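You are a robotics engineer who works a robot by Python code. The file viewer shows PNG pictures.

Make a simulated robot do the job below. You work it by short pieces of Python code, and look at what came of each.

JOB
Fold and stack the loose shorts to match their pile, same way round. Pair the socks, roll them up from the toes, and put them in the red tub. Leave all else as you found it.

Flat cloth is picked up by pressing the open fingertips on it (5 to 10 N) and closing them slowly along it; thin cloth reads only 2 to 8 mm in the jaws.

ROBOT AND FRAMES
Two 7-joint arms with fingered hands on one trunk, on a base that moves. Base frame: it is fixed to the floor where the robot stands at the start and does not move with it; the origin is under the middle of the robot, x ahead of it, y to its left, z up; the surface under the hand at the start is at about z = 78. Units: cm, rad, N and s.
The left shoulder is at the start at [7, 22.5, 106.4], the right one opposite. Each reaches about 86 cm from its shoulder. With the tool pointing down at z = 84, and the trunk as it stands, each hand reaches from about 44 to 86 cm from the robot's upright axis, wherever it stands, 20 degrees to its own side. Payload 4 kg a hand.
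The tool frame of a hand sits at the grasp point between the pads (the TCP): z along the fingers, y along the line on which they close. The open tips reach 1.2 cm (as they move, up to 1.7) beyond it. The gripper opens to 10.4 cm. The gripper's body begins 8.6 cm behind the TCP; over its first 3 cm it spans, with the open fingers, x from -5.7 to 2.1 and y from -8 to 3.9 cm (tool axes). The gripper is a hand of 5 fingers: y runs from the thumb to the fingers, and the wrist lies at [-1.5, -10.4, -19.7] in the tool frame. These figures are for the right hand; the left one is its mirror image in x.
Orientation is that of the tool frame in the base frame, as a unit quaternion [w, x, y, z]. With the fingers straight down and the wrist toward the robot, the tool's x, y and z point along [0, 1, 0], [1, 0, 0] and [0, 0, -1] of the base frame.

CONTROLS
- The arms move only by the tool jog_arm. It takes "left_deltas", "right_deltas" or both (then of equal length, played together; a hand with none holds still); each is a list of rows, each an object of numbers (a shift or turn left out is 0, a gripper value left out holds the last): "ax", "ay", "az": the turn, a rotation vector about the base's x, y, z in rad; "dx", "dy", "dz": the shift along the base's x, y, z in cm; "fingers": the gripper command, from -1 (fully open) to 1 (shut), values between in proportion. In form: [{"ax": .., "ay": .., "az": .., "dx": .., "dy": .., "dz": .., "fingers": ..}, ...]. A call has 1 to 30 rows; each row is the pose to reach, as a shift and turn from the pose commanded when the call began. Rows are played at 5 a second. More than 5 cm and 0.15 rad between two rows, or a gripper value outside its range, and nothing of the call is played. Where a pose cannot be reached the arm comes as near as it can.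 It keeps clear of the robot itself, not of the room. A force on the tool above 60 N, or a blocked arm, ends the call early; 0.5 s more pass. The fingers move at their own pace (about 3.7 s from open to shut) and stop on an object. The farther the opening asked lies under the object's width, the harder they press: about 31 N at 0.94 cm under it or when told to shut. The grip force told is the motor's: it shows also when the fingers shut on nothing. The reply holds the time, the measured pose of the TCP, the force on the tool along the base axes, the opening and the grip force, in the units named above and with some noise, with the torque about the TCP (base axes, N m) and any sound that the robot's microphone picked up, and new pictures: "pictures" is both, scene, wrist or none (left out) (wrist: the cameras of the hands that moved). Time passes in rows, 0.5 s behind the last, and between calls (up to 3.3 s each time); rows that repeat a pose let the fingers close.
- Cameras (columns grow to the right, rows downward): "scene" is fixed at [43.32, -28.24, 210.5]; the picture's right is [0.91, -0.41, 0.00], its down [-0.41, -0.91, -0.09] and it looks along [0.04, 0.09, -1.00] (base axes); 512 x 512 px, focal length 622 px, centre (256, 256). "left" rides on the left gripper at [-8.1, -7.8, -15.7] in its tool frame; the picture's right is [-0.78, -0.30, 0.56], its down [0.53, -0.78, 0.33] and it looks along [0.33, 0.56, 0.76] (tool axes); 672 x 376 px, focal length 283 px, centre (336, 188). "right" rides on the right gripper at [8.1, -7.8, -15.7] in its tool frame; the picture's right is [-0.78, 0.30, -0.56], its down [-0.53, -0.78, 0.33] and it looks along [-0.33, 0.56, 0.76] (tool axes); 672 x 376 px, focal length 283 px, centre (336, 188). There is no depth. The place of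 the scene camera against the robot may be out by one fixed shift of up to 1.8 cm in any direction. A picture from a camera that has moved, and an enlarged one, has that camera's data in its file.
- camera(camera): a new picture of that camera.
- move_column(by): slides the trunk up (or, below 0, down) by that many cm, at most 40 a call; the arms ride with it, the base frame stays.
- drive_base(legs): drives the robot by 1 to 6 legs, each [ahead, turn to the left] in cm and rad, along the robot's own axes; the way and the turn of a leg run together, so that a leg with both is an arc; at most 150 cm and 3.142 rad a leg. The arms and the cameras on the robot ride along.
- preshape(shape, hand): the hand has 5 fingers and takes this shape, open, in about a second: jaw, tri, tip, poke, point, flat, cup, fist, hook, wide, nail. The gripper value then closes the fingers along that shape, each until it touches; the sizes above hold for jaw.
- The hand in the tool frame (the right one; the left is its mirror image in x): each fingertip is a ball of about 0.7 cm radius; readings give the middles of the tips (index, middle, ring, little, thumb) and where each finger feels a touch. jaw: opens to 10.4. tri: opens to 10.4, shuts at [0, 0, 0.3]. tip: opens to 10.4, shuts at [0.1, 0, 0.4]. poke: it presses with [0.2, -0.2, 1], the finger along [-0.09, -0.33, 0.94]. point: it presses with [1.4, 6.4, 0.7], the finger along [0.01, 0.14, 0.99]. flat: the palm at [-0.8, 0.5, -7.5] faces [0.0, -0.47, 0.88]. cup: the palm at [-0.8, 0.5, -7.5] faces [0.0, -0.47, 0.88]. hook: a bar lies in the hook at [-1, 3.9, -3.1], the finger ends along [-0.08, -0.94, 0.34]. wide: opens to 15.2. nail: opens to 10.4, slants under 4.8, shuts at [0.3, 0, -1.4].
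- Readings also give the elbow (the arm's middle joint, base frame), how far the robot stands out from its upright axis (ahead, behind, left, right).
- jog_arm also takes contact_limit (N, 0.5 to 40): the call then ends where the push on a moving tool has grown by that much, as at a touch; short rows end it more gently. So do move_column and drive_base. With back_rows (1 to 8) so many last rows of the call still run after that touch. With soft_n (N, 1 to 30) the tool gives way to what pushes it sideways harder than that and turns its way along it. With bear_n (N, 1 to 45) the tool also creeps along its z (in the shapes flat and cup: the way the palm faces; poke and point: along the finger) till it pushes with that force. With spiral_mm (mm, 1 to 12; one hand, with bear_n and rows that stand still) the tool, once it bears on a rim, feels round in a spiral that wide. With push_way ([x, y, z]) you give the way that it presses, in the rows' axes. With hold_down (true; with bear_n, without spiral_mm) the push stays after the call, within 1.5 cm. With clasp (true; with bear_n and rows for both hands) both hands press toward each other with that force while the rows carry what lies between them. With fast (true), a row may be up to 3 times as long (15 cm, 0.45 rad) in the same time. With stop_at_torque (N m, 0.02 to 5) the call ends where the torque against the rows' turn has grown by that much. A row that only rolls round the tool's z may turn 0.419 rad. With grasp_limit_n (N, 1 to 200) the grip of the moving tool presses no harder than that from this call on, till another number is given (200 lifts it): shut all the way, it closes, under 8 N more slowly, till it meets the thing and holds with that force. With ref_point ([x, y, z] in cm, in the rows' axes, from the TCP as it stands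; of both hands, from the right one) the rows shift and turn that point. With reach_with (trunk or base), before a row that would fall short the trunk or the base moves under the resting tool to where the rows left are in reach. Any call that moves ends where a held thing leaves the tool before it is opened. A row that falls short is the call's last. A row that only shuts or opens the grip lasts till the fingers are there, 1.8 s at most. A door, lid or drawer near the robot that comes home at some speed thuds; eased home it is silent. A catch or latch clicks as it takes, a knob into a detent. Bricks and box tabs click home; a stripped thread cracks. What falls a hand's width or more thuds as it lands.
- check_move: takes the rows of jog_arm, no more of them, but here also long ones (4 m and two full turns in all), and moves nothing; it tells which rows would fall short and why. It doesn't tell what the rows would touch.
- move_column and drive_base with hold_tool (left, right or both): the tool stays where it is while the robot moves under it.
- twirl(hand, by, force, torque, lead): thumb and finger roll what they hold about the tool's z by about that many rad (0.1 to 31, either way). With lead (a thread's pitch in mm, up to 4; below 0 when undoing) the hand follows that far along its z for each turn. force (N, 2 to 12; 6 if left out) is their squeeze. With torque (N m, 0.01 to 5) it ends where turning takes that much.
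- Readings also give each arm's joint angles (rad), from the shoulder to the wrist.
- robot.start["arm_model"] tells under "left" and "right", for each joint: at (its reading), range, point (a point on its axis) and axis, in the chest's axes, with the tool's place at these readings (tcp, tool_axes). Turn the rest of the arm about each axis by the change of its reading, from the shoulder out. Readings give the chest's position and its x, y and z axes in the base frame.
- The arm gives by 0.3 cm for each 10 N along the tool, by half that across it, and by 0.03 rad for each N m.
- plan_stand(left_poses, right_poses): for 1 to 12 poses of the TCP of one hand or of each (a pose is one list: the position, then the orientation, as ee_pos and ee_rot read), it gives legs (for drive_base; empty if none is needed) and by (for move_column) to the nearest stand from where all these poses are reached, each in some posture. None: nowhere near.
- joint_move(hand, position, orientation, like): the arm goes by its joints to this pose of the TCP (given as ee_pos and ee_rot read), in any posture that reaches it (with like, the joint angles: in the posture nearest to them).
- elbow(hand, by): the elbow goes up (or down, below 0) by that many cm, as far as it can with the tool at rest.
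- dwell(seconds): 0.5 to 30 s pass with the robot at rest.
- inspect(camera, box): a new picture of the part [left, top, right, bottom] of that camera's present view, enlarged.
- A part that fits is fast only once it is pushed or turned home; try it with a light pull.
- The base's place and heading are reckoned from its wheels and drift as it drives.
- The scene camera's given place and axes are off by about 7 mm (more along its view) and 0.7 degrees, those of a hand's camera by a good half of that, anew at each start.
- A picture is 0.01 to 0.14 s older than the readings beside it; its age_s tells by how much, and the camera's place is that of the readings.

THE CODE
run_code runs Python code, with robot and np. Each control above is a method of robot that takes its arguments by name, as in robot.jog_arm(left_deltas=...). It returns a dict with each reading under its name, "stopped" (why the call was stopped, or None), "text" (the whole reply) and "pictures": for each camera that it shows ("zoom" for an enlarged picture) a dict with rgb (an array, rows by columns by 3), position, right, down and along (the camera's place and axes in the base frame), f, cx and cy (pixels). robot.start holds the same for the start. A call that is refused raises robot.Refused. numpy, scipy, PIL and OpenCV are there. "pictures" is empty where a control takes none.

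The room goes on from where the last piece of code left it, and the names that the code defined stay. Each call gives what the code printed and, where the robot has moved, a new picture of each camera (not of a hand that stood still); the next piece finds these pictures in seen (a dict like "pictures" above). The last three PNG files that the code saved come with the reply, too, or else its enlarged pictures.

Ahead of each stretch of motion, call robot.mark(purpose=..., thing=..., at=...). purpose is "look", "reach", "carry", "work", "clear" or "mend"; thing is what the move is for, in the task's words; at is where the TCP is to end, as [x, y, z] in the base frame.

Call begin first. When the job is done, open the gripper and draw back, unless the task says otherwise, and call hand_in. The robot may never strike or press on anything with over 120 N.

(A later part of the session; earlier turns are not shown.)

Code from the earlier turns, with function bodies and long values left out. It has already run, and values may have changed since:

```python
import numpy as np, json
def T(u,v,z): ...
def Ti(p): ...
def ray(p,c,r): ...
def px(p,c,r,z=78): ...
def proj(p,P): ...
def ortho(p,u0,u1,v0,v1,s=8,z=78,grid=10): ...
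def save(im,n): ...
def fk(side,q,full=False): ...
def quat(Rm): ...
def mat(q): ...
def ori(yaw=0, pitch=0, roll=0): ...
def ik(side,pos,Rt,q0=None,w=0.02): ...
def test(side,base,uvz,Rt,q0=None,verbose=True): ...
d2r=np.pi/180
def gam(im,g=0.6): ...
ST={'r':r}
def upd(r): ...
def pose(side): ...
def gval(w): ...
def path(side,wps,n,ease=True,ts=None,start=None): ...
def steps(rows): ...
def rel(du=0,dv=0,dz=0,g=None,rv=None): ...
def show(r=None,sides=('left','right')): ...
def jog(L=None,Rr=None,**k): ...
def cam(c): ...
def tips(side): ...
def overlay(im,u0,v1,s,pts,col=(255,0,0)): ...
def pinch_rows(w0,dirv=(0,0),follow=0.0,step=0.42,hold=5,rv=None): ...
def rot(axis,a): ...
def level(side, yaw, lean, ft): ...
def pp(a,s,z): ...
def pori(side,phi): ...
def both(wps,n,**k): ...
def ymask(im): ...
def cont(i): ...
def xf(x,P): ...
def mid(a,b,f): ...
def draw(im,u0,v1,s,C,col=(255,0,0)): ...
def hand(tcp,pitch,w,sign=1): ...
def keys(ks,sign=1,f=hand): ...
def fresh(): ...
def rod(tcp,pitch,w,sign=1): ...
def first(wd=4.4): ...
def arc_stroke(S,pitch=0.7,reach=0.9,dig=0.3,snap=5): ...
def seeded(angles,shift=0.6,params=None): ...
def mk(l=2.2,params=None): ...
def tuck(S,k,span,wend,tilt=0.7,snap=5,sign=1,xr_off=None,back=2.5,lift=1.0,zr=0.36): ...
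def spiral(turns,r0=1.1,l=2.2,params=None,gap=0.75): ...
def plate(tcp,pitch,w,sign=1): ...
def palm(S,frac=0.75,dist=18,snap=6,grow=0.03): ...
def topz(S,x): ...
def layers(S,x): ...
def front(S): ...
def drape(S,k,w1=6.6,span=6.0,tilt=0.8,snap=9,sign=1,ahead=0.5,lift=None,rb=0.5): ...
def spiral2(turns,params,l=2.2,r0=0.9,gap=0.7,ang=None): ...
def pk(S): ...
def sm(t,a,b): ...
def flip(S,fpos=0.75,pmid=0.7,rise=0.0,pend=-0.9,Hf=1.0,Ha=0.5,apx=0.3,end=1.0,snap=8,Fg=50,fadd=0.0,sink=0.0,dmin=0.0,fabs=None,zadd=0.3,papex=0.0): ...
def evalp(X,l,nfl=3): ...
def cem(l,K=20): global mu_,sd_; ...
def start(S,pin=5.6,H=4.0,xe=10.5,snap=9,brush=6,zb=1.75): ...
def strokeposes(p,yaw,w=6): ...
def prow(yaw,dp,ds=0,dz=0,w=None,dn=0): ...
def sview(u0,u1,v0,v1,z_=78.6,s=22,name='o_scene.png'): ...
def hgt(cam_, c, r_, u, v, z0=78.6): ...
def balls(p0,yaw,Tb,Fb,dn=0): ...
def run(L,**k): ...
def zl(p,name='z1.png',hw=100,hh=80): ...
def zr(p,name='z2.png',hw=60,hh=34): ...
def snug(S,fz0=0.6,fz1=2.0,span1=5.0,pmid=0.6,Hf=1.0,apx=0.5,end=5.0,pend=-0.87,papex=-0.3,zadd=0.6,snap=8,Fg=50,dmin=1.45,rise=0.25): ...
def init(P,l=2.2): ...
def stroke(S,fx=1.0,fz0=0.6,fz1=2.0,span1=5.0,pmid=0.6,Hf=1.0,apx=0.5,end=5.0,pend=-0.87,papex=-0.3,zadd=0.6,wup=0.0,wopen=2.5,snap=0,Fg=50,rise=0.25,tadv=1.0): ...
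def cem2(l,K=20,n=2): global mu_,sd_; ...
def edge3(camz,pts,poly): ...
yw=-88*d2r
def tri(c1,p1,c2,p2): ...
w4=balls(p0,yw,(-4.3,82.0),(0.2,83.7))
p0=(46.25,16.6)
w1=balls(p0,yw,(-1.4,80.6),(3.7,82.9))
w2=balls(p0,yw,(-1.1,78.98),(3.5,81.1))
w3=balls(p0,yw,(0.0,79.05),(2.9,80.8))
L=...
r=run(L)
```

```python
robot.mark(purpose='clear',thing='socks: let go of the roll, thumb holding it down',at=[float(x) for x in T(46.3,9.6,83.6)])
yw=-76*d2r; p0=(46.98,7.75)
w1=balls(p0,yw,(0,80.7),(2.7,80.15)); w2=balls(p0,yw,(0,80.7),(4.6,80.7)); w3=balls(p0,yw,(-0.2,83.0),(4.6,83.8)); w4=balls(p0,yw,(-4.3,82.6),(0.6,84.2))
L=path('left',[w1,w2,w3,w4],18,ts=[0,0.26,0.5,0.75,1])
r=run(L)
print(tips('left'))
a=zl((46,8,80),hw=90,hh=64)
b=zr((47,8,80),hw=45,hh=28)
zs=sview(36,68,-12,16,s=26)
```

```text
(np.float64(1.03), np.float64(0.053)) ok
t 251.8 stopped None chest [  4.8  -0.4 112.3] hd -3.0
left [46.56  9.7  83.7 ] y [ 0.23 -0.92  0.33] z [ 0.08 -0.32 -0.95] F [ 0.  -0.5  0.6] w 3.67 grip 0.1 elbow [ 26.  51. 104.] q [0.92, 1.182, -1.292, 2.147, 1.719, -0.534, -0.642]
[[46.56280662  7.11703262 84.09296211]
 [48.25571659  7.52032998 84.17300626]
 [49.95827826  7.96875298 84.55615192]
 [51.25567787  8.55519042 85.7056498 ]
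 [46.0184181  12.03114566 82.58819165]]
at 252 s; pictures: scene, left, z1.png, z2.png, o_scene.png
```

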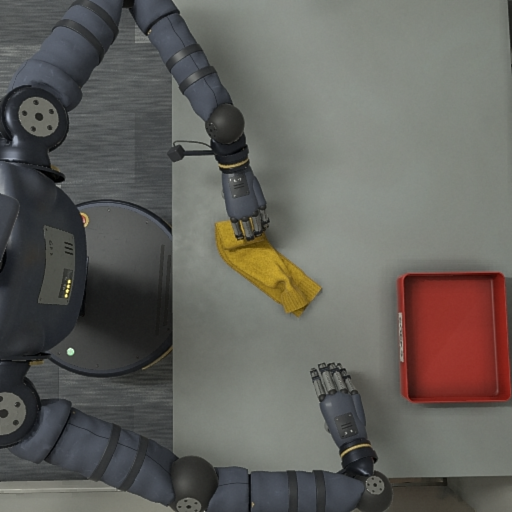

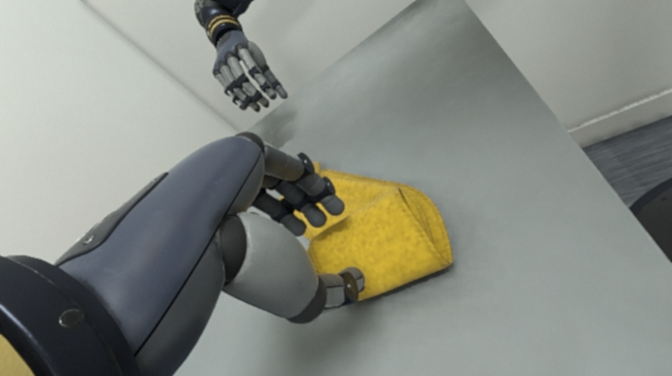

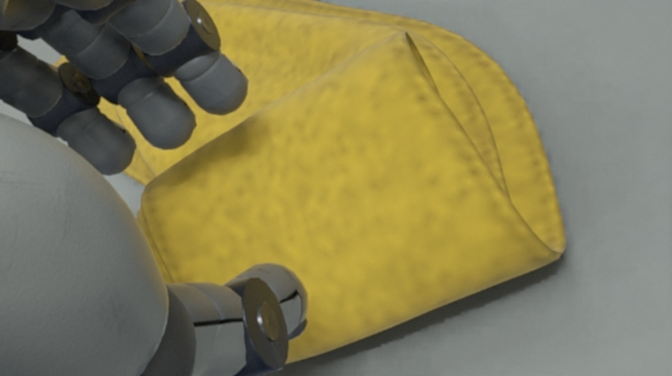

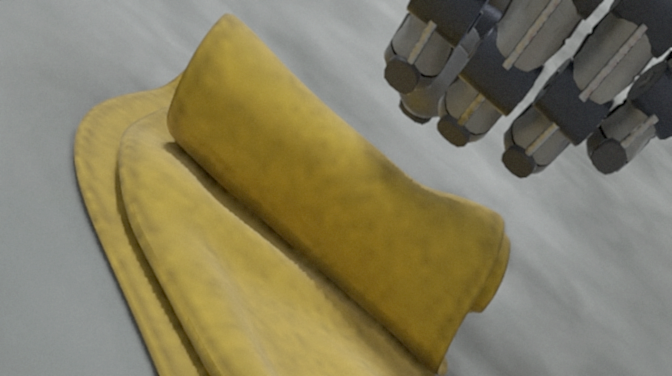

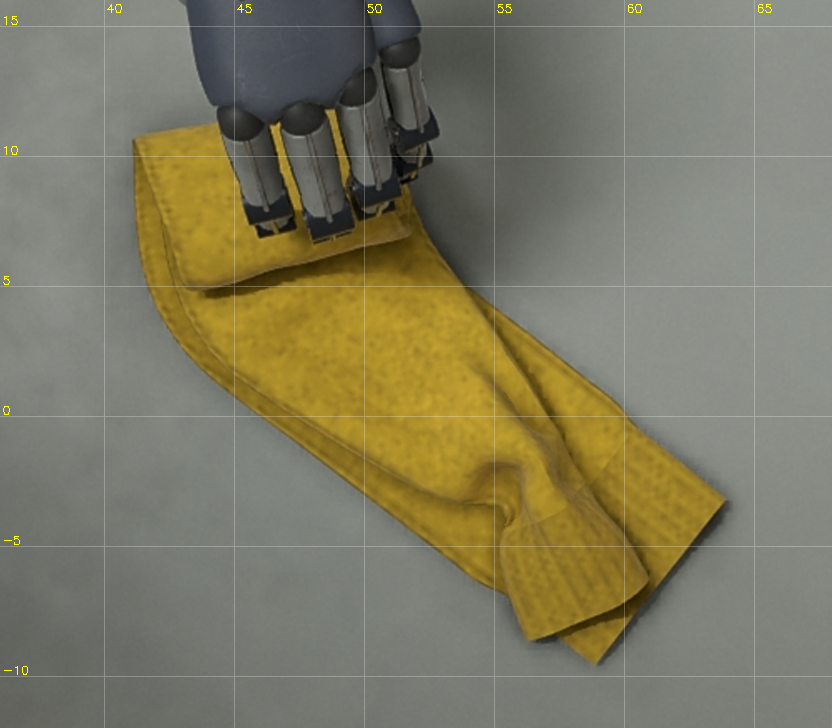

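```python
print('front top corner',tri(a,(407,33),b,(228,14)),'inner end',tri(a,(145,190),b,(503,218)))
robot.mark(purpose='reach',thing='socks: rear of the roll, for the next half turn',at=[float(x) for x in T(46.1,10.2,80.4)])
yw=-78*d2r; p0=(45.85,11.4)
w1=balls(p0,yw,(-1.4,80.8),(3.9,83.2)); w2=balls(p0,yw,(-1.1,78.98),(3.7,81.25)); 
w3=balls(p0,yw,(0.1,79.05),(3.1,80.9)); 
print(w2[0],w3[0])
L=path('left',[w1,w2],8)
r=run(L,contact_limit=10)
print(tips('left'))
a=zl((46,9,80),hw=90,hh=64,name='z0.png')
if r['stopped'] is None:
    c=(w3[0][0],w3[0][1],w3[0][2]+0.1)
    L=path('left',[w3,(c,ori(yw,0.6),0.0)],9,ts=[0,0.5,1],ease=False); L+=[dict(L[-1],fingers=1.0)]*2
    r=run(L,grasp_limit_n=8)
    print(tips('left'))
    a=zl((46,9,80),hw=90,hh=64)
    b=zr((47,8,80),hw=45,hh=28)
```

```text
front top corner (array([42.89,  5.59, 81.98]), np.float64(0.46)) inner end (array([50.6 ,  7.92, 82.54]), np.float64(0.03))
(np.float64(46.08794164420757), np.float64(10.280572576362282), np.float64(80.42852810472692)) (np.float64(46.14272128562691), np.float64(10.022854625954386), np.float64(80.26757828802121))
(np.float64(0.7), np.float64(0.028)) ok
t 254.0 stopped None chest [  4.8  -0.4 112.3] hd -3.0
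left [46.03 10.25 80.4 ] y [ 0.19 -0.88  0.44] z [ 0.09 -0.44 -0.9 ] F [-0.9 -1.3  3. ] w 3.9 grip 0.2 elbow [ 24.  51. 102.] q [0.686, 1.178, -1.182, 2.047, 2.096, -0.475, -1.168]
[[45.93907431  7.71437278 81.29963045]
 [47.62970653  8.07934235 81.18981284]
 [49.23643216  8.51200435 81.5858385 ]
 [50.72008017  9.25013867 82.79238163]
 [45.50430007 12.49308451 78.90785589]]
(np.float64(0.1), np.float64(0.037)) ok
t 256.7 stopped None chest [  4.8  -0.4 112.4] hd -3.0
left [46.15 10.1  80.33] y [ 0.17 -0.81  0.56] z [ 0.12 -0.55 -0.83] F [-1.8  0.9  1. ] w 1.52 grip 8.4 elbow [ 23.  51. 100.] q [0.506, 1.157, -1.037, 1.988, 2.398, -0.497, -1.525]
  | left_mean force: [-1.32, 1.57, 0.91]
  | right_mean force: [-0.21, 1.63, -0.02]
[[45.73375498  8.74850773 80.82442618]
 [47.56143263  9.09690204 80.88455769]
 [49.09693672  9.75885354 80.82757174]
 [50.35518526 10.72738639 82.07643311]
 [45.92783972 10.74907338 79.71003477]]
at 257 s; pictures: scene, left, z0.png, z1.png, z2.png
```

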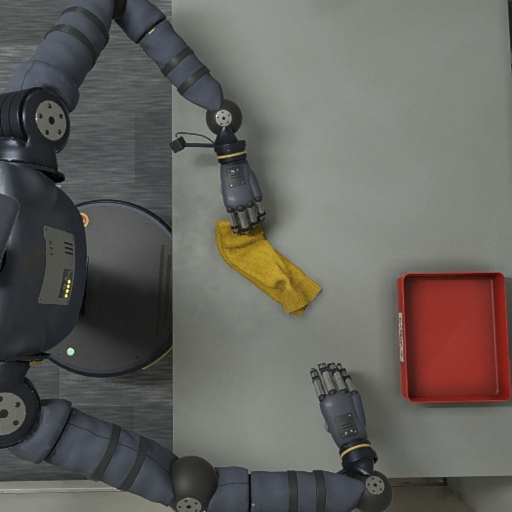

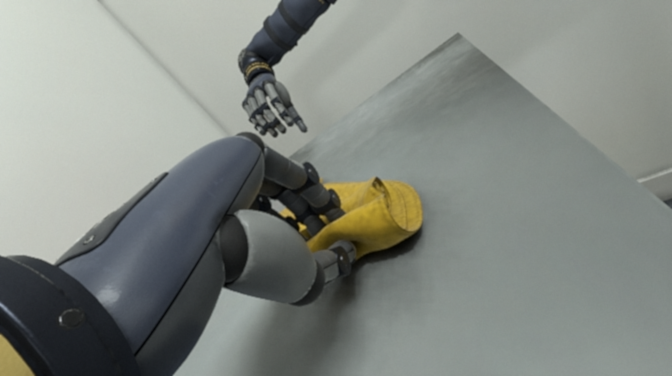

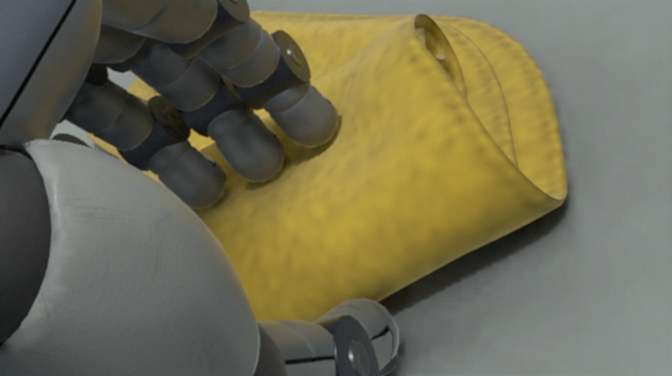

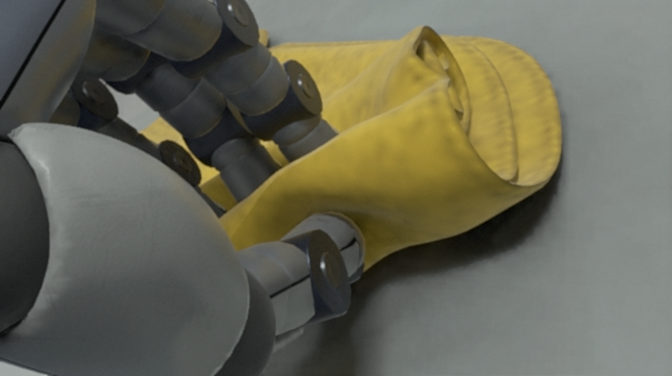

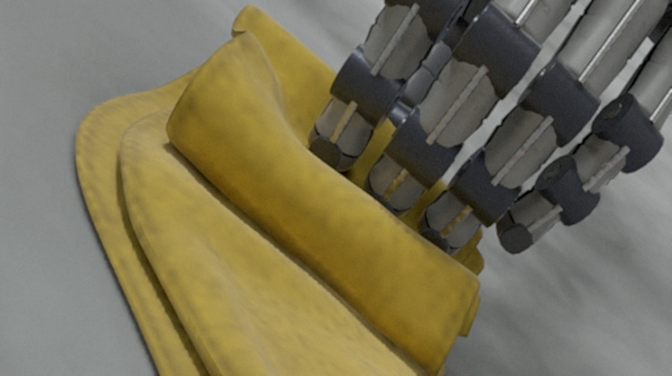

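```python
robot.mark(purpose='work',thing='socks: roll half a turn forward, round the heel',at=[float(x) for x in T(51.1,1.5,81.5)])
L=path('left',[((46.6,8.2,82.3),ori(-76*d2r,0.2),None),((47.8,5.4,83.2),ori(-66*d2r,-0.4),None),((50.3,2.3,82.3),ori(-52*d2r,-0.85),None),((51.1,1.5,81.5),ori(-48*d2r,-0.38),None)],25)
r=run(L)
print(tips('left'))
a=zl((49,3.5,80),hw=100,hh=70)
b=zr((50,3,80),hw=52,hh=32)
zs=sview(36,68,-12,16,s=26)
```

```text
(np.float64(0.93), np.float64(0.128)) ok
t 262.5 stopped None chest [  4.8  -0.4 112.3] hd -3.0
left [51.04  1.45 81.59] y [ 0.62 -0.7  -0.37] z [-0.24  0.27 -0.93] F [ 1.5 -2.5  0.6] w 0.9 grip 8.0 elbow [ 43.  34. 106.] q [1.356, 0.504, -1.576, 1.827, 1.22, -1.283, 0.559]
[[51.22054874  0.35077117 80.75693208]
 [52.51523679  1.42272127 80.75451506]
 [53.57313434  2.76401837 81.31342011]
 [55.0597681   3.36473264 82.49780283]
 [50.44097267  2.00556222 81.64464134]]
at 263 s; pictures: scene, left, z1.png, z2.png, o_scene.png
```

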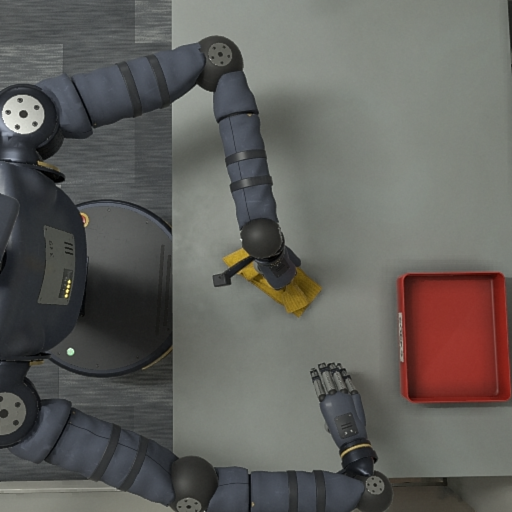

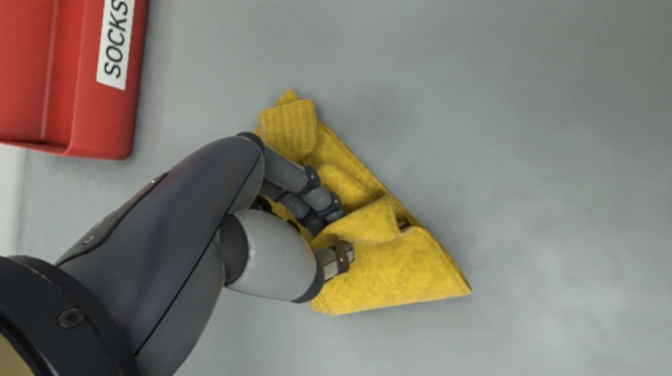

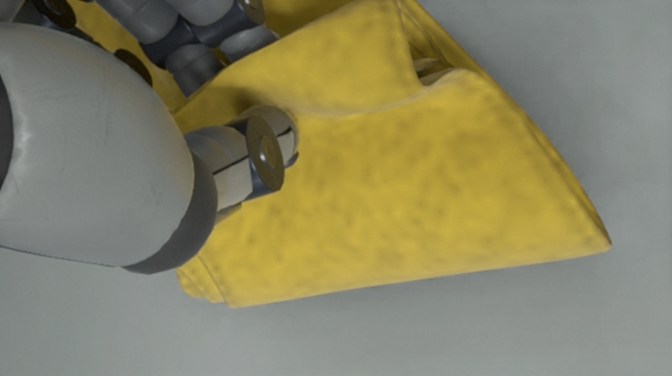

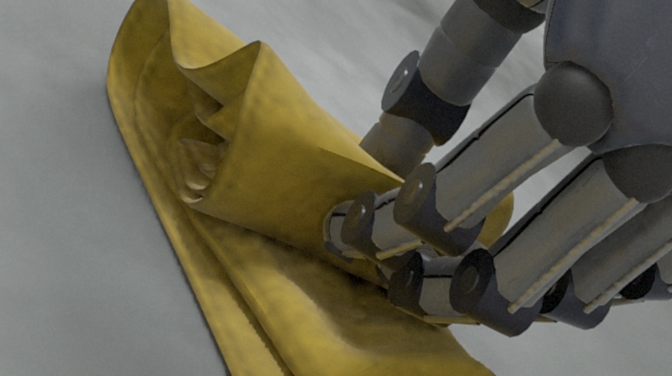

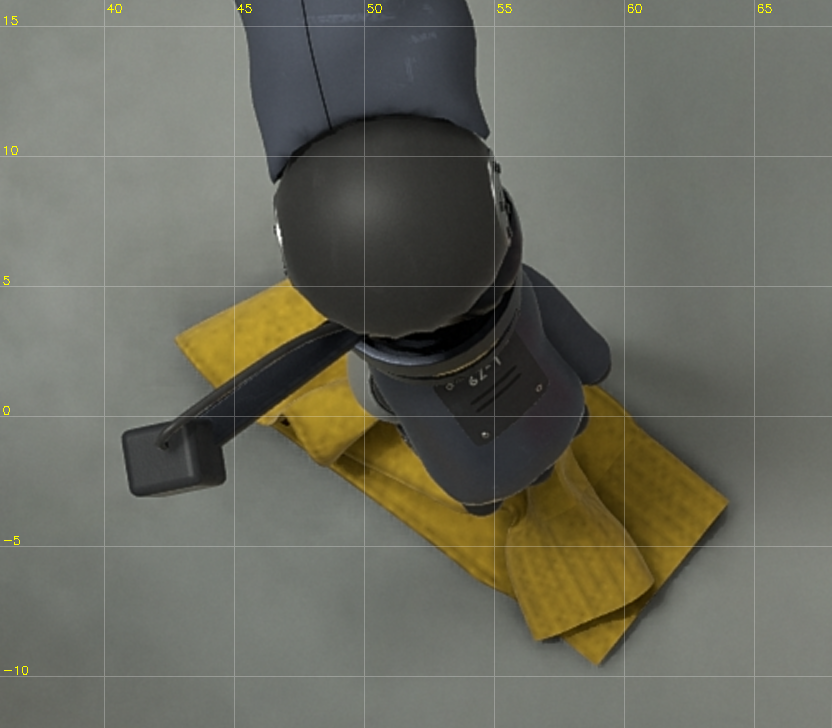

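```python
robot.mark(purpose='clear',thing='socks: let go of the roll, thumb holding it down',at=[float(x) for x in T(49,3.7,84)])
yw=-48*d2r; p0=(50.52,2.05)
w1=balls(p0,yw,(0,81.0),(2.7,80.55)); w2=balls(p0,yw,(0,81.0),(4.7,81.3)); w3=balls(p0,yw,(-0.2,83.5),(4.7,84.4)); w4=balls(p0,-52*d2r,(-4.8,83.0),(0.4,84.7))
L=path('left',[w1,w2,w3,w4],18,ts=[0,0.26,0.5,0.75,1])
r=run(L)
print(tips('left'))
a=zl((49,3,80),hw=100,hh=70)
b=zr((50,3,80),hw=52,hh=32)
zs=sview(36,68,-12,16,s=26)
```

```text
(np.float64(1.07), np.float64(0.065)) ok
t 267.0 stopped None chest [  4.8  -0.4 112.3] hd -3.0
left [49.09  3.92 84.15] y [ 0.58 -0.74  0.33] z [ 0.2  -0.26 -0.94] F [-1.5 -1.5  1.8] w 3.86 grip 0.0 elbow [ 31.  47. 103.] q [1.051, 0.993, -1.482, 2.281, 0.503, -0.654, 0.775]
[[50.23905982  1.47398233 84.66542416]
 [51.6453994   2.51675808 84.64245199]
 [52.9819532   3.55070576 84.93515689]
 [53.88104044  4.68604906 86.25982202]
 [47.52960015  5.91861354 82.96481198]]
at 267 s; pictures: scene, left, z1.png, z2.png, o_scene.png
```

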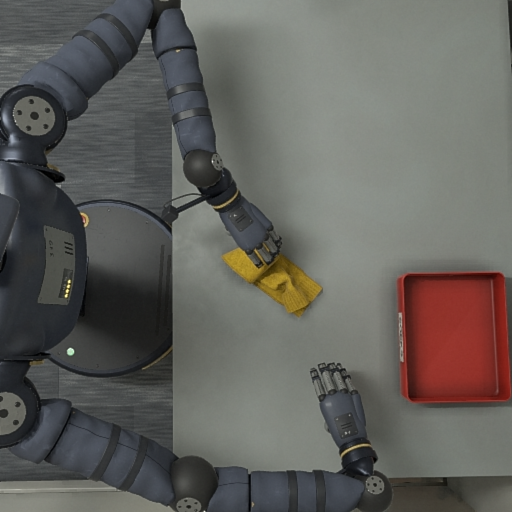

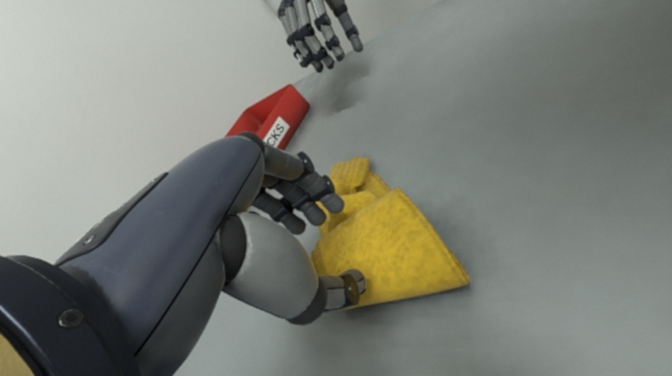

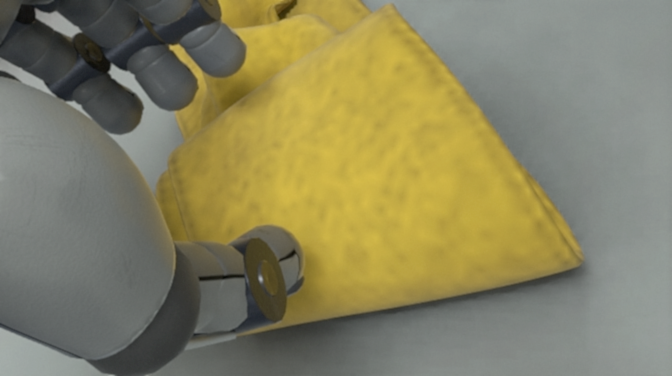

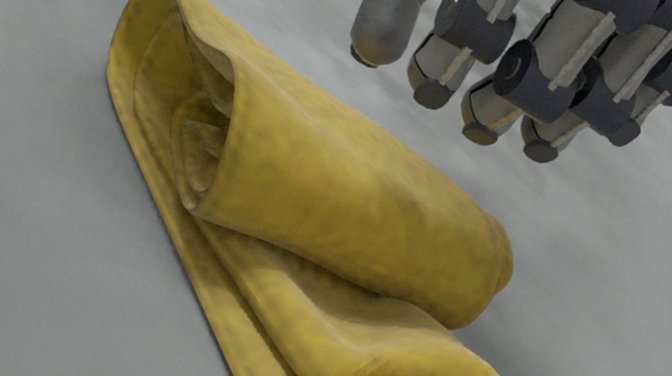

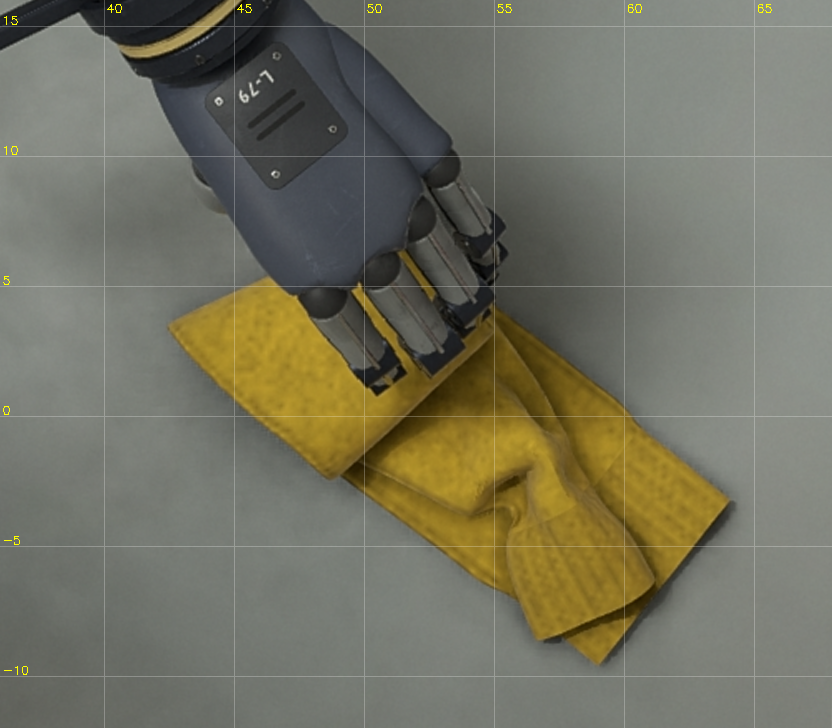

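```python
print('rear edge',[np.round(px(a,c,r_,79.0),2) for c,r_ in ((582,262),(480,289),(400,305),(300,322),(240,332))])
print('front top corner',tri(a,(392,6),b,(230,90)),'inner end',tri(a,(170,165),b,(497,225)))
print(hgt(a,392,6,48.7,-2.4))
q0=np.array(ST['r']['left_joint angles'])
for base in [(4.8,-0.4,-3*d2r,112.3)]:
    for p,y,pt in [((48.3,4.7,80.3),-52,0.6),((55.5,-1.7,82.5),-40,-0.85),((53.5,0,80.3),-40,0.6),((61.5,-6.5,82.8),-40,-0.85)]:
        print(y,pt,end=' ');test('left',base,p,ori(y*d2r,pt),q0)
for bu in (15,20,25,28):
  for y,pt in [(-40,0.3),(-25,0.3),(-40,0),(-25,0.5)]:
    print(y,pt,end=' ');test('left',(bu,-0.4,-3*d2r,112.3),(90,-9,82),ori(y*d2r,pt),q0)
```

```text
rear edge [array([42.44,  3.31, 79.  ]), array([44.61,  4.47, 79.  ]), array([46.56,  5.37, 79.  ]), array([49.4 ,  6.59, 79.  ]), array([51.34,  7.42, 79.  ])]
front top corner (array([47.78, -1.98, 81.88]), np.float64(0.09)) inner end (array([53.66,  3.91, 82.07]), np.float64(0.18))
(array([48.67, -2.58, 80.99]), np.float64(0.15))
-52 0.6 left (4.8, -0.4, -0.05235987755982989, 112.3) (48.3, 4.7, 80.3) err 0.00 q [ 0.45  1.02 -1.11  2.2   0.   -0.31  0.88] elbow [23. 48. 96.] reach 33
-40 -0.85 left (4.8, -0.4, -0.05235987755982989, 112.3) (55.5, -1.7, 82.5) err 0.00 q [ 1.46  0.06 -1.69  1.05  1.6  -1.6   0.35] elbow [ 46.  20. 108.] reach 57
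-40 0.6 left (4.8, -0.4, -0.05235987755982989, 112.3) (53.5, 0, 80.3) err 0.00 q [ 0.6   0.79 -1.23  2.11 -0.2  -0.64  1.12] elbow [29. 43. 92.] reach 35
-40 -0.85 left (4.8, -0.4, -0.05235987755982989, 112.3) (61.5, -6.5, 82.8) err 0.62 q [ 1.42 -0.35 -1.57  0.24  1.48 -1.64 -0.05] elbow [ 42.   7. 108.] reach 64
-40 0.3 left (15, -0.4, -0.05235987755982989, 112.3) (90, -9, 82) err 0.00 q [ 1.23  0.09 -1.33  0.78  1.15 -0.53  0.04] elbow [ 54.  21. 102.] reach 61
-25 0.3 left (15, -0.4, -0.05235987755982989, 112.3) (90, -9, 82) err 0.00 q [ 1.24  0.08 -1.41  0.88  0.66 -0.64  0.73] elbow [ 55.  21. 102.] reach 60
-40 0 left (15, -0.4, -0.05235987755982989, 112.3) (90, -9, 82) err 0.64 q [ 1.38 -0.25 -1.29  0.12  1.45 -0.8  -0.37] elbow [ 54.  10. 107.] reach 64
-25 0.5 left (15, -0.4, -0.05235987755982989, 112.3) (90, -9, 82) err 0.00 q [ 1.12  0.15 -1.33  1.02  0.22 -0.55  1.  ] elbow [53. 23. 98.] reach 58
-40 0.3 left (20, -0.4, -0.05235987755982989, 112.3) (90, -9, 82) err 0.00 q [ 1.24  0.24 -1.47  1.13  0.89 -0.56  0.47] elbow [ 59.  26. 102.] reach 56
-25 0.3 left (20, -0.4, -0.05235987755982989, 112.3) (90, -9, 82) err 0.00 q [ 1.19  0.2  -1.41  1.2   0.5  -0.79  0.91] elbow [ 59.  25. 100.] reach 55
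-40 0 left (20, -0.4, -0.05235987755982989, 112.3) (90, -9, 82) err 0.00 q [ 1.27  0.04 -1.29  0.82  1.1  -0.91  0.11] elbow [ 60.  20. 103.] reach 60
-25 0.5 left (20, -0.4, -0.05235987755982989, 112.3) (90, -9, 82) err 0.00 q [ 1.05  0.24 -1.32  1.29  0.11 -0.71  1.09] elbow [57. 26. 96.] reach 54
-40 0.3 left (25, -0.4, -0.05235987755982989, 112.3) (90, -9, 82) err 0.00 q [ 1.2   0.33 -1.46  1.39  0.68 -0.66  0.69] elbow [ 63.  29. 101.] reach 52
-25 0.3 left (25, -0.4, -0.05235987755982989, 112.3) (90, -9, 82) err 0.00 q [ 1.14  0.27 -1.4   1.43  0.39 -0.92  1.02] elbow [63. 27. 99.] reach 51
-40 0 left (25, -0.4, -0.05235987755982989, 112.3) (90, -9, 82) err 0.00 q [ 1.27  0.18 -1.4   1.16  1.02 -0.94  0.38] elbow [ 65.  24. 103.] reach 56
-25 0.5 left (25, -0.4, -0.05235987755982989, 112.3) (90, -9, 82) err 0.00 q [ 0.99  0.31 -1.33  1.51  0.04 -0.85  1.14] elbow [61. 28. 95.] reach 49
-40 0.3 left (28, -0.4, -0.05235987755982989, 112.3) (90, -9, 82) err 0.00 q [ 1.17  0.37 -1.46  1.52  0.59 -0.73  0.79] elbow [ 66.  30. 100.] reach 49
-25 0.3 left (28, -0.4, -0.05235987755982989, 112.3) (90, -9, 82) err 0.00 q [ 1.11  0.3  -1.4   1.56  0.34 -1.    1.07] elbow [65. 28. 98.] reach 48
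-40 0 left (28, -0.4, -0.05235987755982989, 112.3) (90, -9, 82) err 0.00 q [ 1.27  0.23 -1.44  1.31  0.97 -0.97  0.51] elbow [ 68.  26. 103.] reach 53
-25 0.5 left (28, -0.4, -0.05235987755982989, 112.3) (90, -9, 82) err 0.00 q [ 0.95  0.33 -1.34  1.63 -0.   -0.93  1.17] elbow [63. 29. 94.] reach 47
at 267 s; pictures: none, as the robot has not moved
```

```python
robot.mark(purpose='reach',thing='socks: rear of the roll, for the next half turn',at=[float(x) for x in T(48.6,4.4,80.4)])
yw=-54*d2r; p0=(47.6,5.8)
w1=balls(p0,yw,(-1.5,81.0),(4.5,83.3)); w2=balls(p0,yw,(-1.1,78.98),(4.4,81.3)); 
w3=balls(p0,yw,(0.6,79.05),(3.7,80.95)); 
print(w2[0],w3[0])
L=path('left',[w1,w2],8)
r=run(L,contact_limit=10)
print(tips('left'))
a=zl((49,4,80),hw=100,hh=70,name='z0.png')
if r['stopped'] is None:
    c=(w3[0][0],w3[0][1],w3[0][2]+0.12)
    L=path('left',[w3,(c,ori(yw,0.6),0.0)],10,ts=[0,0.55,1],ease=False); L+=[dict(L[-1],fingers=1.0)]*2
    r=run(L,grasp_limit_n=8)
    print(tips('left'))
    a=zl((49,4,80),hw=100,hh=70)
    b=zr((49,3,80.5),hw=52,hh=34)
```

```text
(np.float64(48.486725385193814), np.float64(4.5795272113964), np.float64(80.46016004928819)) (np.float64(48.75145145535665), np.float64(4.215163034546883), np.float64(80.2932679591686))
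(np.float64(0.58), np.float64(0.017)) ok
t 269.2 stopped None chest [  4.8  -0.4 112.3] hd -3.0
left [48.5   4.54 80.45] y [ 0.54 -0.74  0.4 ] z [ 0.23 -0.33 -0.92] F [ 0.9 -0.5  3.7] w 4.49 grip 0.1 elbow [ 29.  48. 100.] q [0.876, 1.03, -1.456, 2.22, 0.323, -0.463, 0.789]
  | left_touch: [-, -, -, -, [-0.44, -3.35, 1.29]]
[[49.67709911  1.83154219 81.27699718]
 [51.10698804  2.82341955 81.23120484]
 [52.33907132  3.95468882 81.60949128]
 [53.40125486  5.13947059 82.86434517]
 [46.98208984  6.66037997 78.90435084]]
(np.float64(0.12), np.float64(0.042)) ok
t 272.1 stopped None chest [  4.8  -0.4 112.3] hd -3.0
left [48.76  4.22 80.43] y [ 0.48 -0.67  0.57] z [ 0.33 -0.46 -0.82] F [-0.9 -0.9  3.1] w 1.52 grip 7.7 elbow [25. 48. 97.] q [0.557, 1.028, -1.206, 2.176, -0.003, -0.271, 0.918]
  | left_mean force: [-1.3, -0.43, 2.87]
  | right_mean force: [0.33, 1.18, -0.57]
[[49.19453428  2.75911603 80.95389804]
 [50.43875386  3.7173149  81.04755996]
 [51.56290462  5.06398407 81.11944342]
 [52.38893767  6.52728587 82.14653505]
 [48.19591313  4.83340475 79.62702876]]
at 272 s; pictures: scene, left, z0.png, z1.png, z2.png
```

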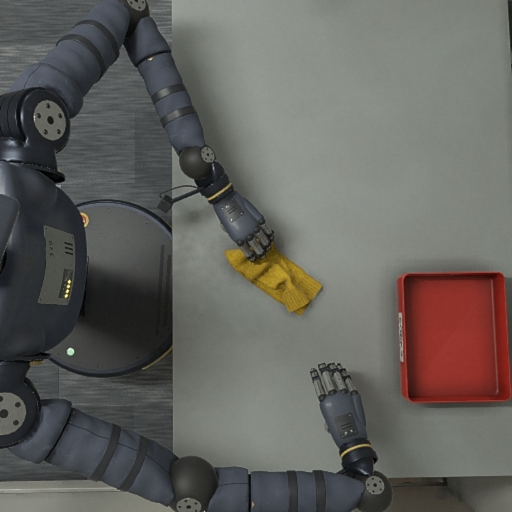

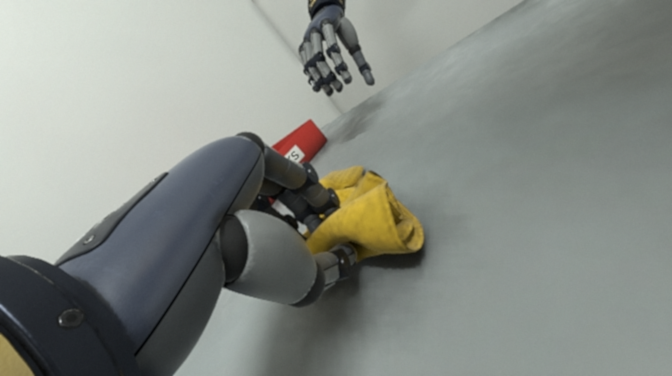

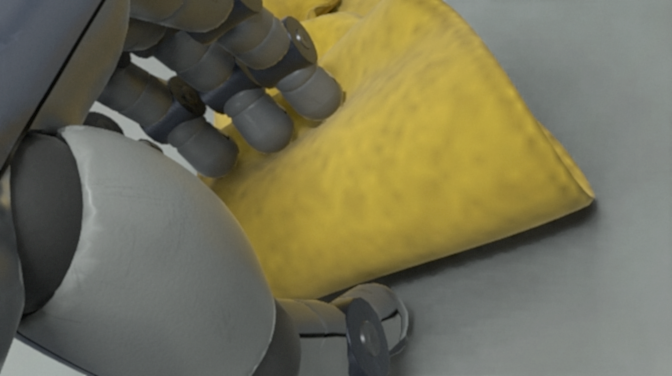

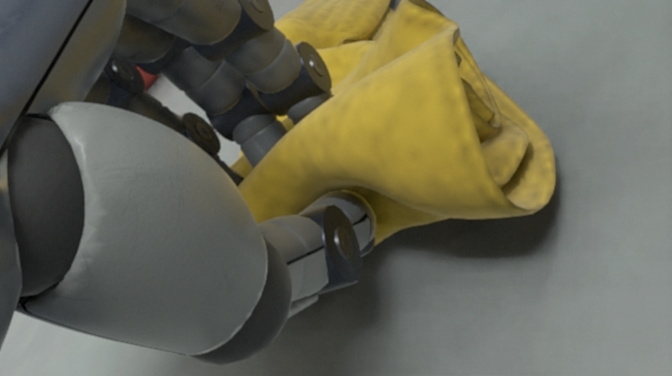

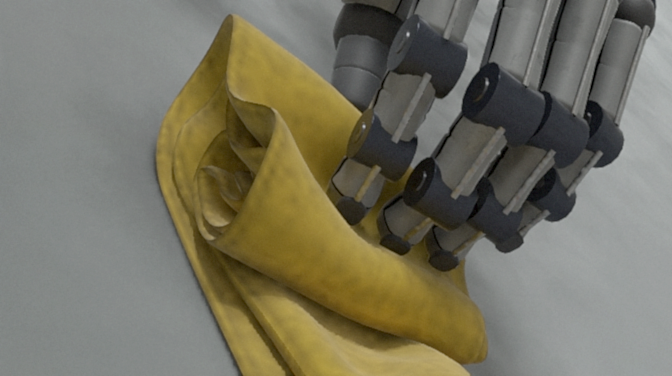

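```python
robot.mark(purpose='work',thing='socks: roll half a turn along the leg',at=[float(x) for x in T(56.6,-2.6,81.8)])
L=path('left',[((50.0,2.8,82.4),ori(-52*d2r,0.2),None),((52.4,0.7,83.4),ori(-46*d2r,-0.4),None),((55.7,-1.8,82.7),ori(-42*d2r,-0.85),None),((56.6,-2.6,81.8),ori(-41*d2r,-0.38),None)],25)
r=run(L)
print(tips('left'))
a=zl((54.5,-1,80),hw=100,hh=70)
b=zr((55,-1.5,80.5),hw=62,hh=40)
zs=sview(40,72,-16,12,s=26)
```

```text
(np.float64(1.03), np.float64(0.126)) ok
t 277.6 stopped None chest [  4.8  -0.4 112.4] hd -3.0
left [56.57 -2.56 81.8 ] y [ 0.7  -0.61 -0.37] z [-0.28  0.24 -0.93] F [-0.8 -0.7  0.3] w 1.36 grip 7.6 elbow [ 45.  29. 108.] q [1.419, 0.335, -1.621, 1.545, 1.281, -1.246, 0.59]
[[56.99343903 -3.73659802 81.14874636]
 [58.17939963 -2.50147656 81.04210475]
 [58.97076265 -1.16294493 81.34006057]
 [60.57650559 -0.26910098 82.61117527]
 [55.7737692  -2.00353484 81.98390954]]
at 278 s; pictures: scene, left, z1.png, z2.png, o_scene.png
```

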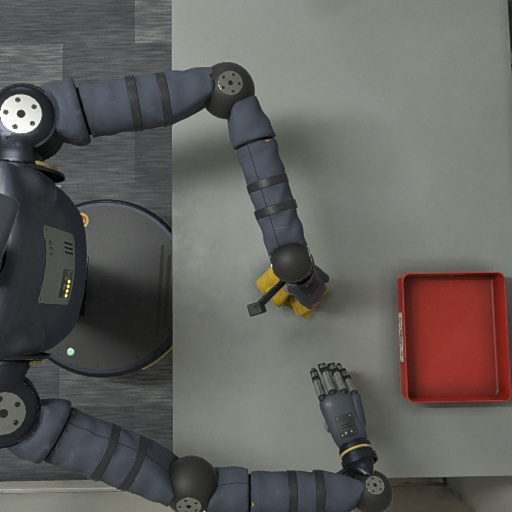

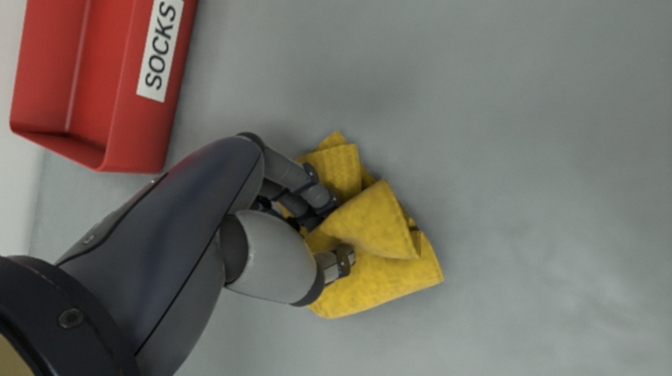

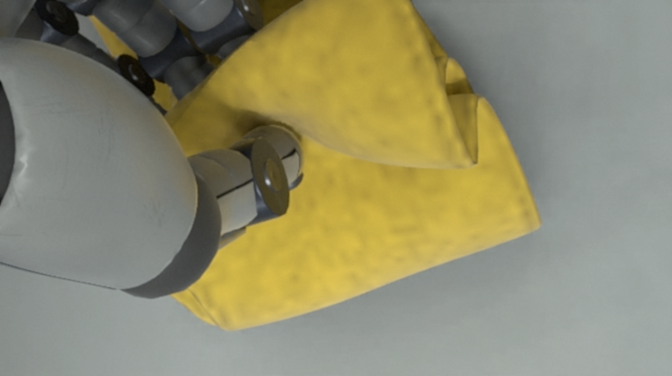

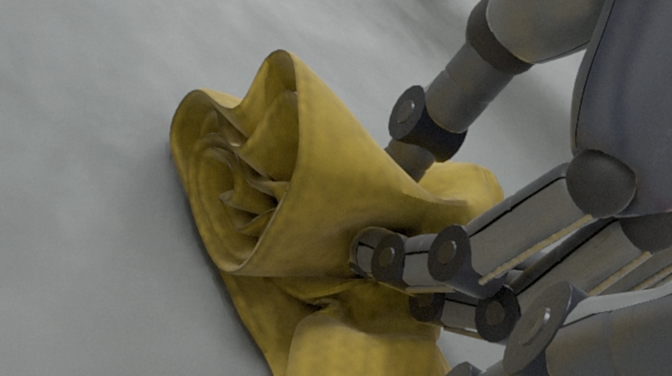

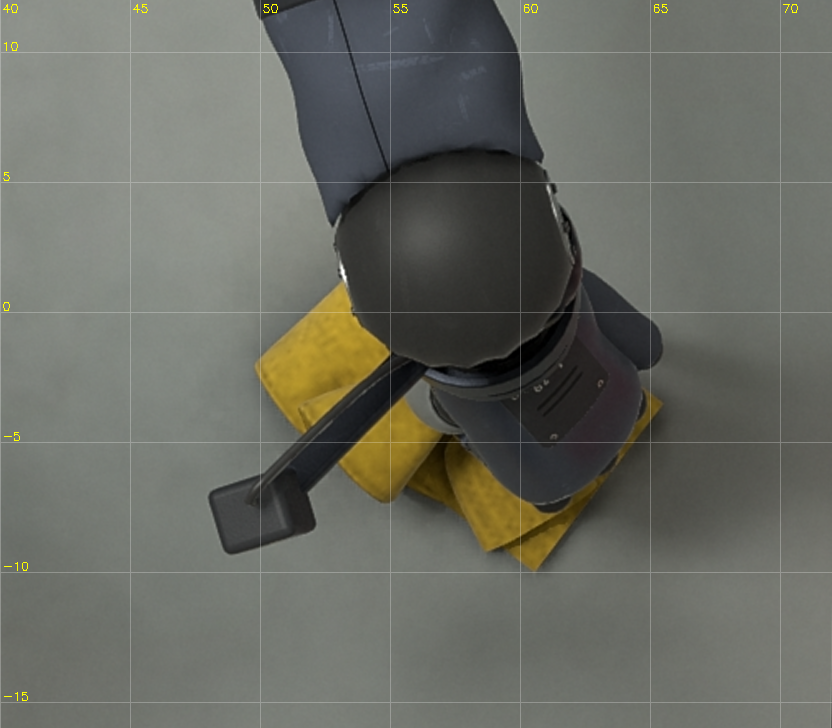

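```python
robot.mark(purpose='clear',thing='socks: let go of the roll, thumb holding it down',at=[float(x) for x in T(54.3,-0.6,84.5)])
yw=-41*d2r; p0=(55.85,-1.95)
w1=balls(p0,yw,(0,81.2),(3.1,80.8)); w2=balls(p0,yw,(0,81.2),(5.1,81.5)); w3=balls(p0,yw,(-0.2,84.0),(5.1,84.9)); w4=balls(p0,-43*d2r,(-4.8,83.5),(0.6,85.2))
L=path('left',[w1,w2,w3,w4],18,ts=[0,0.26,0.5,0.75,1])
r=run(L)
print(tips('left'))
a=zl((54.5,-1,80),hw=110,hh=76)
b=zr((55,-1.5,80.5),hw=62,hh=40)
zs=sview(40,72,-16,12,s=26)
```

```text
(np.float64(1.18), np.float64(0.058)) ok
t 281.8 stopped None chest [  4.8  -0.4 112.3] hd -3.0
left [54.28 -0.49 84.65] y [ 0.7  -0.65  0.31] z [ 0.23 -0.21 -0.95] F [ 1.4 -0.7  1.6] w 4.02 grip 0.2 elbow [ 37.  42. 103.] q [1.183, 0.766, -1.555, 2.136, 0.426, -0.834, 1.016]
[[55.95343985 -2.80080936 85.06517192]
 [57.04950611 -1.64896502 85.19931135]
 [58.18368045 -0.35543623 85.60579851]
 [59.03860696  1.01917458 86.67413637]
 [52.30819125  1.30876883 83.50962385]]
at 282 s; pictures: scene, left, z1.png, z2.png, o_scene.png
```

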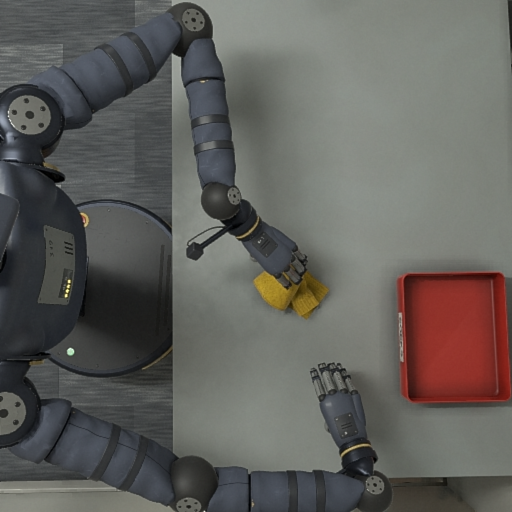

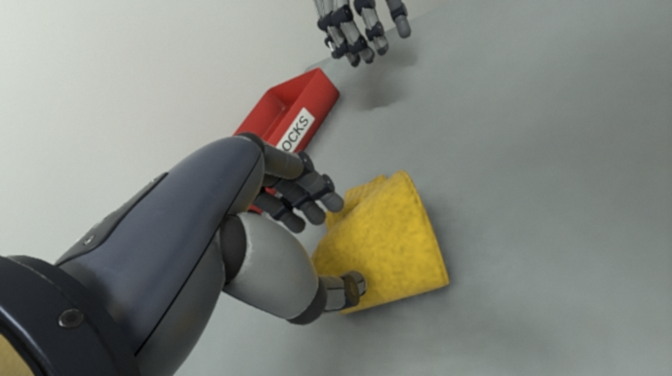

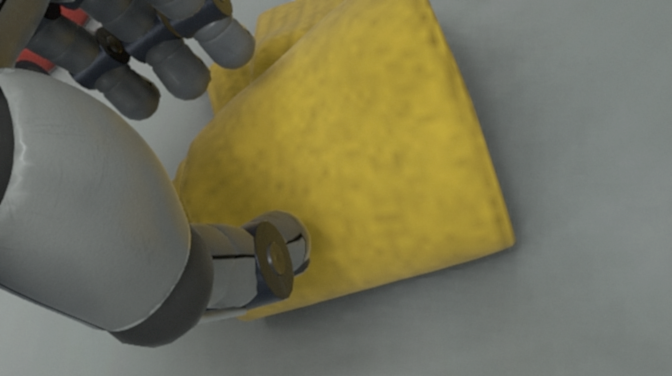

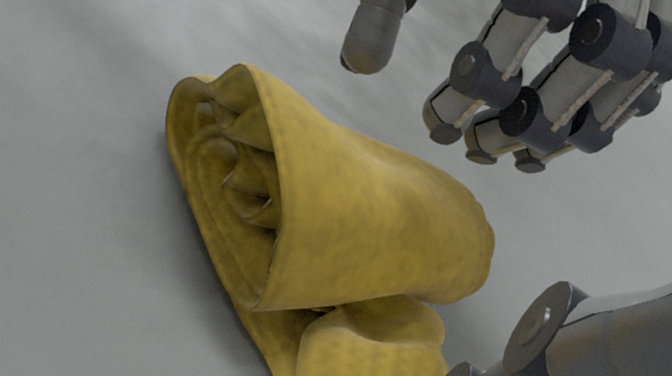

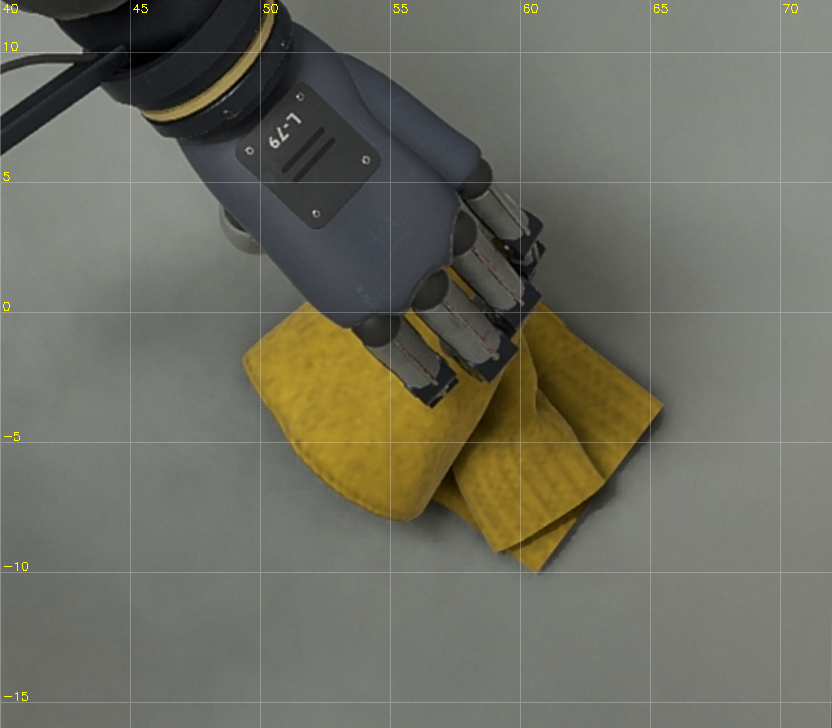

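```python
print('rear edge',[np.round(px(a,c,r_,79.3),2) for c,r_ in ((513,243),(420,273),(330,299),(245,320))])
robot.mark(purpose='reach',thing='socks: rear of the roll, for the last half turn',at=[float(x) for x in T(54.0,-0.8,80.5)])
yw=-43*d2r; p0=(52.3,0.8)
w1=balls(p0,yw,(-1.5,81.4),(4.9,83.8)); w2=balls(p0,yw,(-1.1,78.98),(4.9,81.6)); 
w3=balls(p0,yw,(0.9,79.05),(4.2,81.1)); 
print(w2[0],w3[0])
L=path('left',[w1,w2],8)
r=run(L,contact_limit=10)
print(tips('left'))
a=zl((54.5,-1,80),hw=110,hh=76,name='z0.png')
if r['stopped'] is None:
    c=(w3[0][0],w3[0][1],w3[0][2]+0.12)
    L=path('left',[w3,(c,ori(yw,0.6),0.0)],11,ts=[0,0.55,1],ease=False); L+=[dict(L[-1],fingers=1.0)]*2
    r=run(L,grasp_limit_n=8)
    print(tips('left'))
    a=zl((54.5,-1,80),hw=110,hh=76)
    b=zr((55,-1.5,80.5),hw=62,hh=40)
```

```text
rear edge [array([49.04, -1.59, 79.3 ]), array([51.11,  0.14, 79.3 ]), array([53.42,  1.96, 79.3 ]), array([55.99,  3.84, 79.3 ])]
(np.float64(53.583566081919884), np.float64(-0.3969447354449043), np.float64(80.60857650732902)) (np.float64(54.024327321965686), np.float64(-0.8079612411723589), np.float64(80.36745245727491))
(np.float64(0.63), np.float64(0.017)) ok
t 284.1 stopped None chest [  4.8  -0.4 112.3] hd -3.0
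left [53.58 -0.35 80.68] y [ 0.67 -0.62  0.42] z [ 0.3  -0.29 -0.91] F [0.3 0.3 2.6] w 5.11 grip 0.1 elbow [35. 43. 99.] q [0.983, 0.796, -1.532, 2.112, 0.087, -0.714, 1.136]
[[55.46524265 -2.97558262 81.72081227]
 [56.66925278 -1.69216241 81.67089024]
 [57.68124612 -0.35038091 81.98978187]
 [58.48590113  1.02699196 83.21891746]
 [51.49613221  1.66545904 78.99370856]]
(np.float64(0.18), np.float64(0.036)) ok
t 287.2 stopped None chest [  4.8  -0.4 112.3] hd -3.0
left [54.05 -0.82 80.48] y [ 0.6  -0.56  0.57] z [ 0.42 -0.38 -0.82] F [-1.1  0.   4.6] w 1.95 grip 8.2 elbow [31. 43. 95.] q [0.777, 0.803, -1.407, 2.08, -0.244, -0.597, 1.257]
  | left_mean force: [-1.13, 0.65, 4.49]
  | right_mean force: [0.76, 1.78, -0.69]
[[54.81475048 -2.44011723 81.09630066]
 [55.97926885 -1.1609006  81.15108923]
 [56.77153134  0.28771407 81.16941057]
 [57.3429788   2.00408526 82.20116526]
 [53.30321655 -0.2719009  79.80936511]]
at 287 s; pictures: scene, left, z0.png, z1.png, z2.png
```

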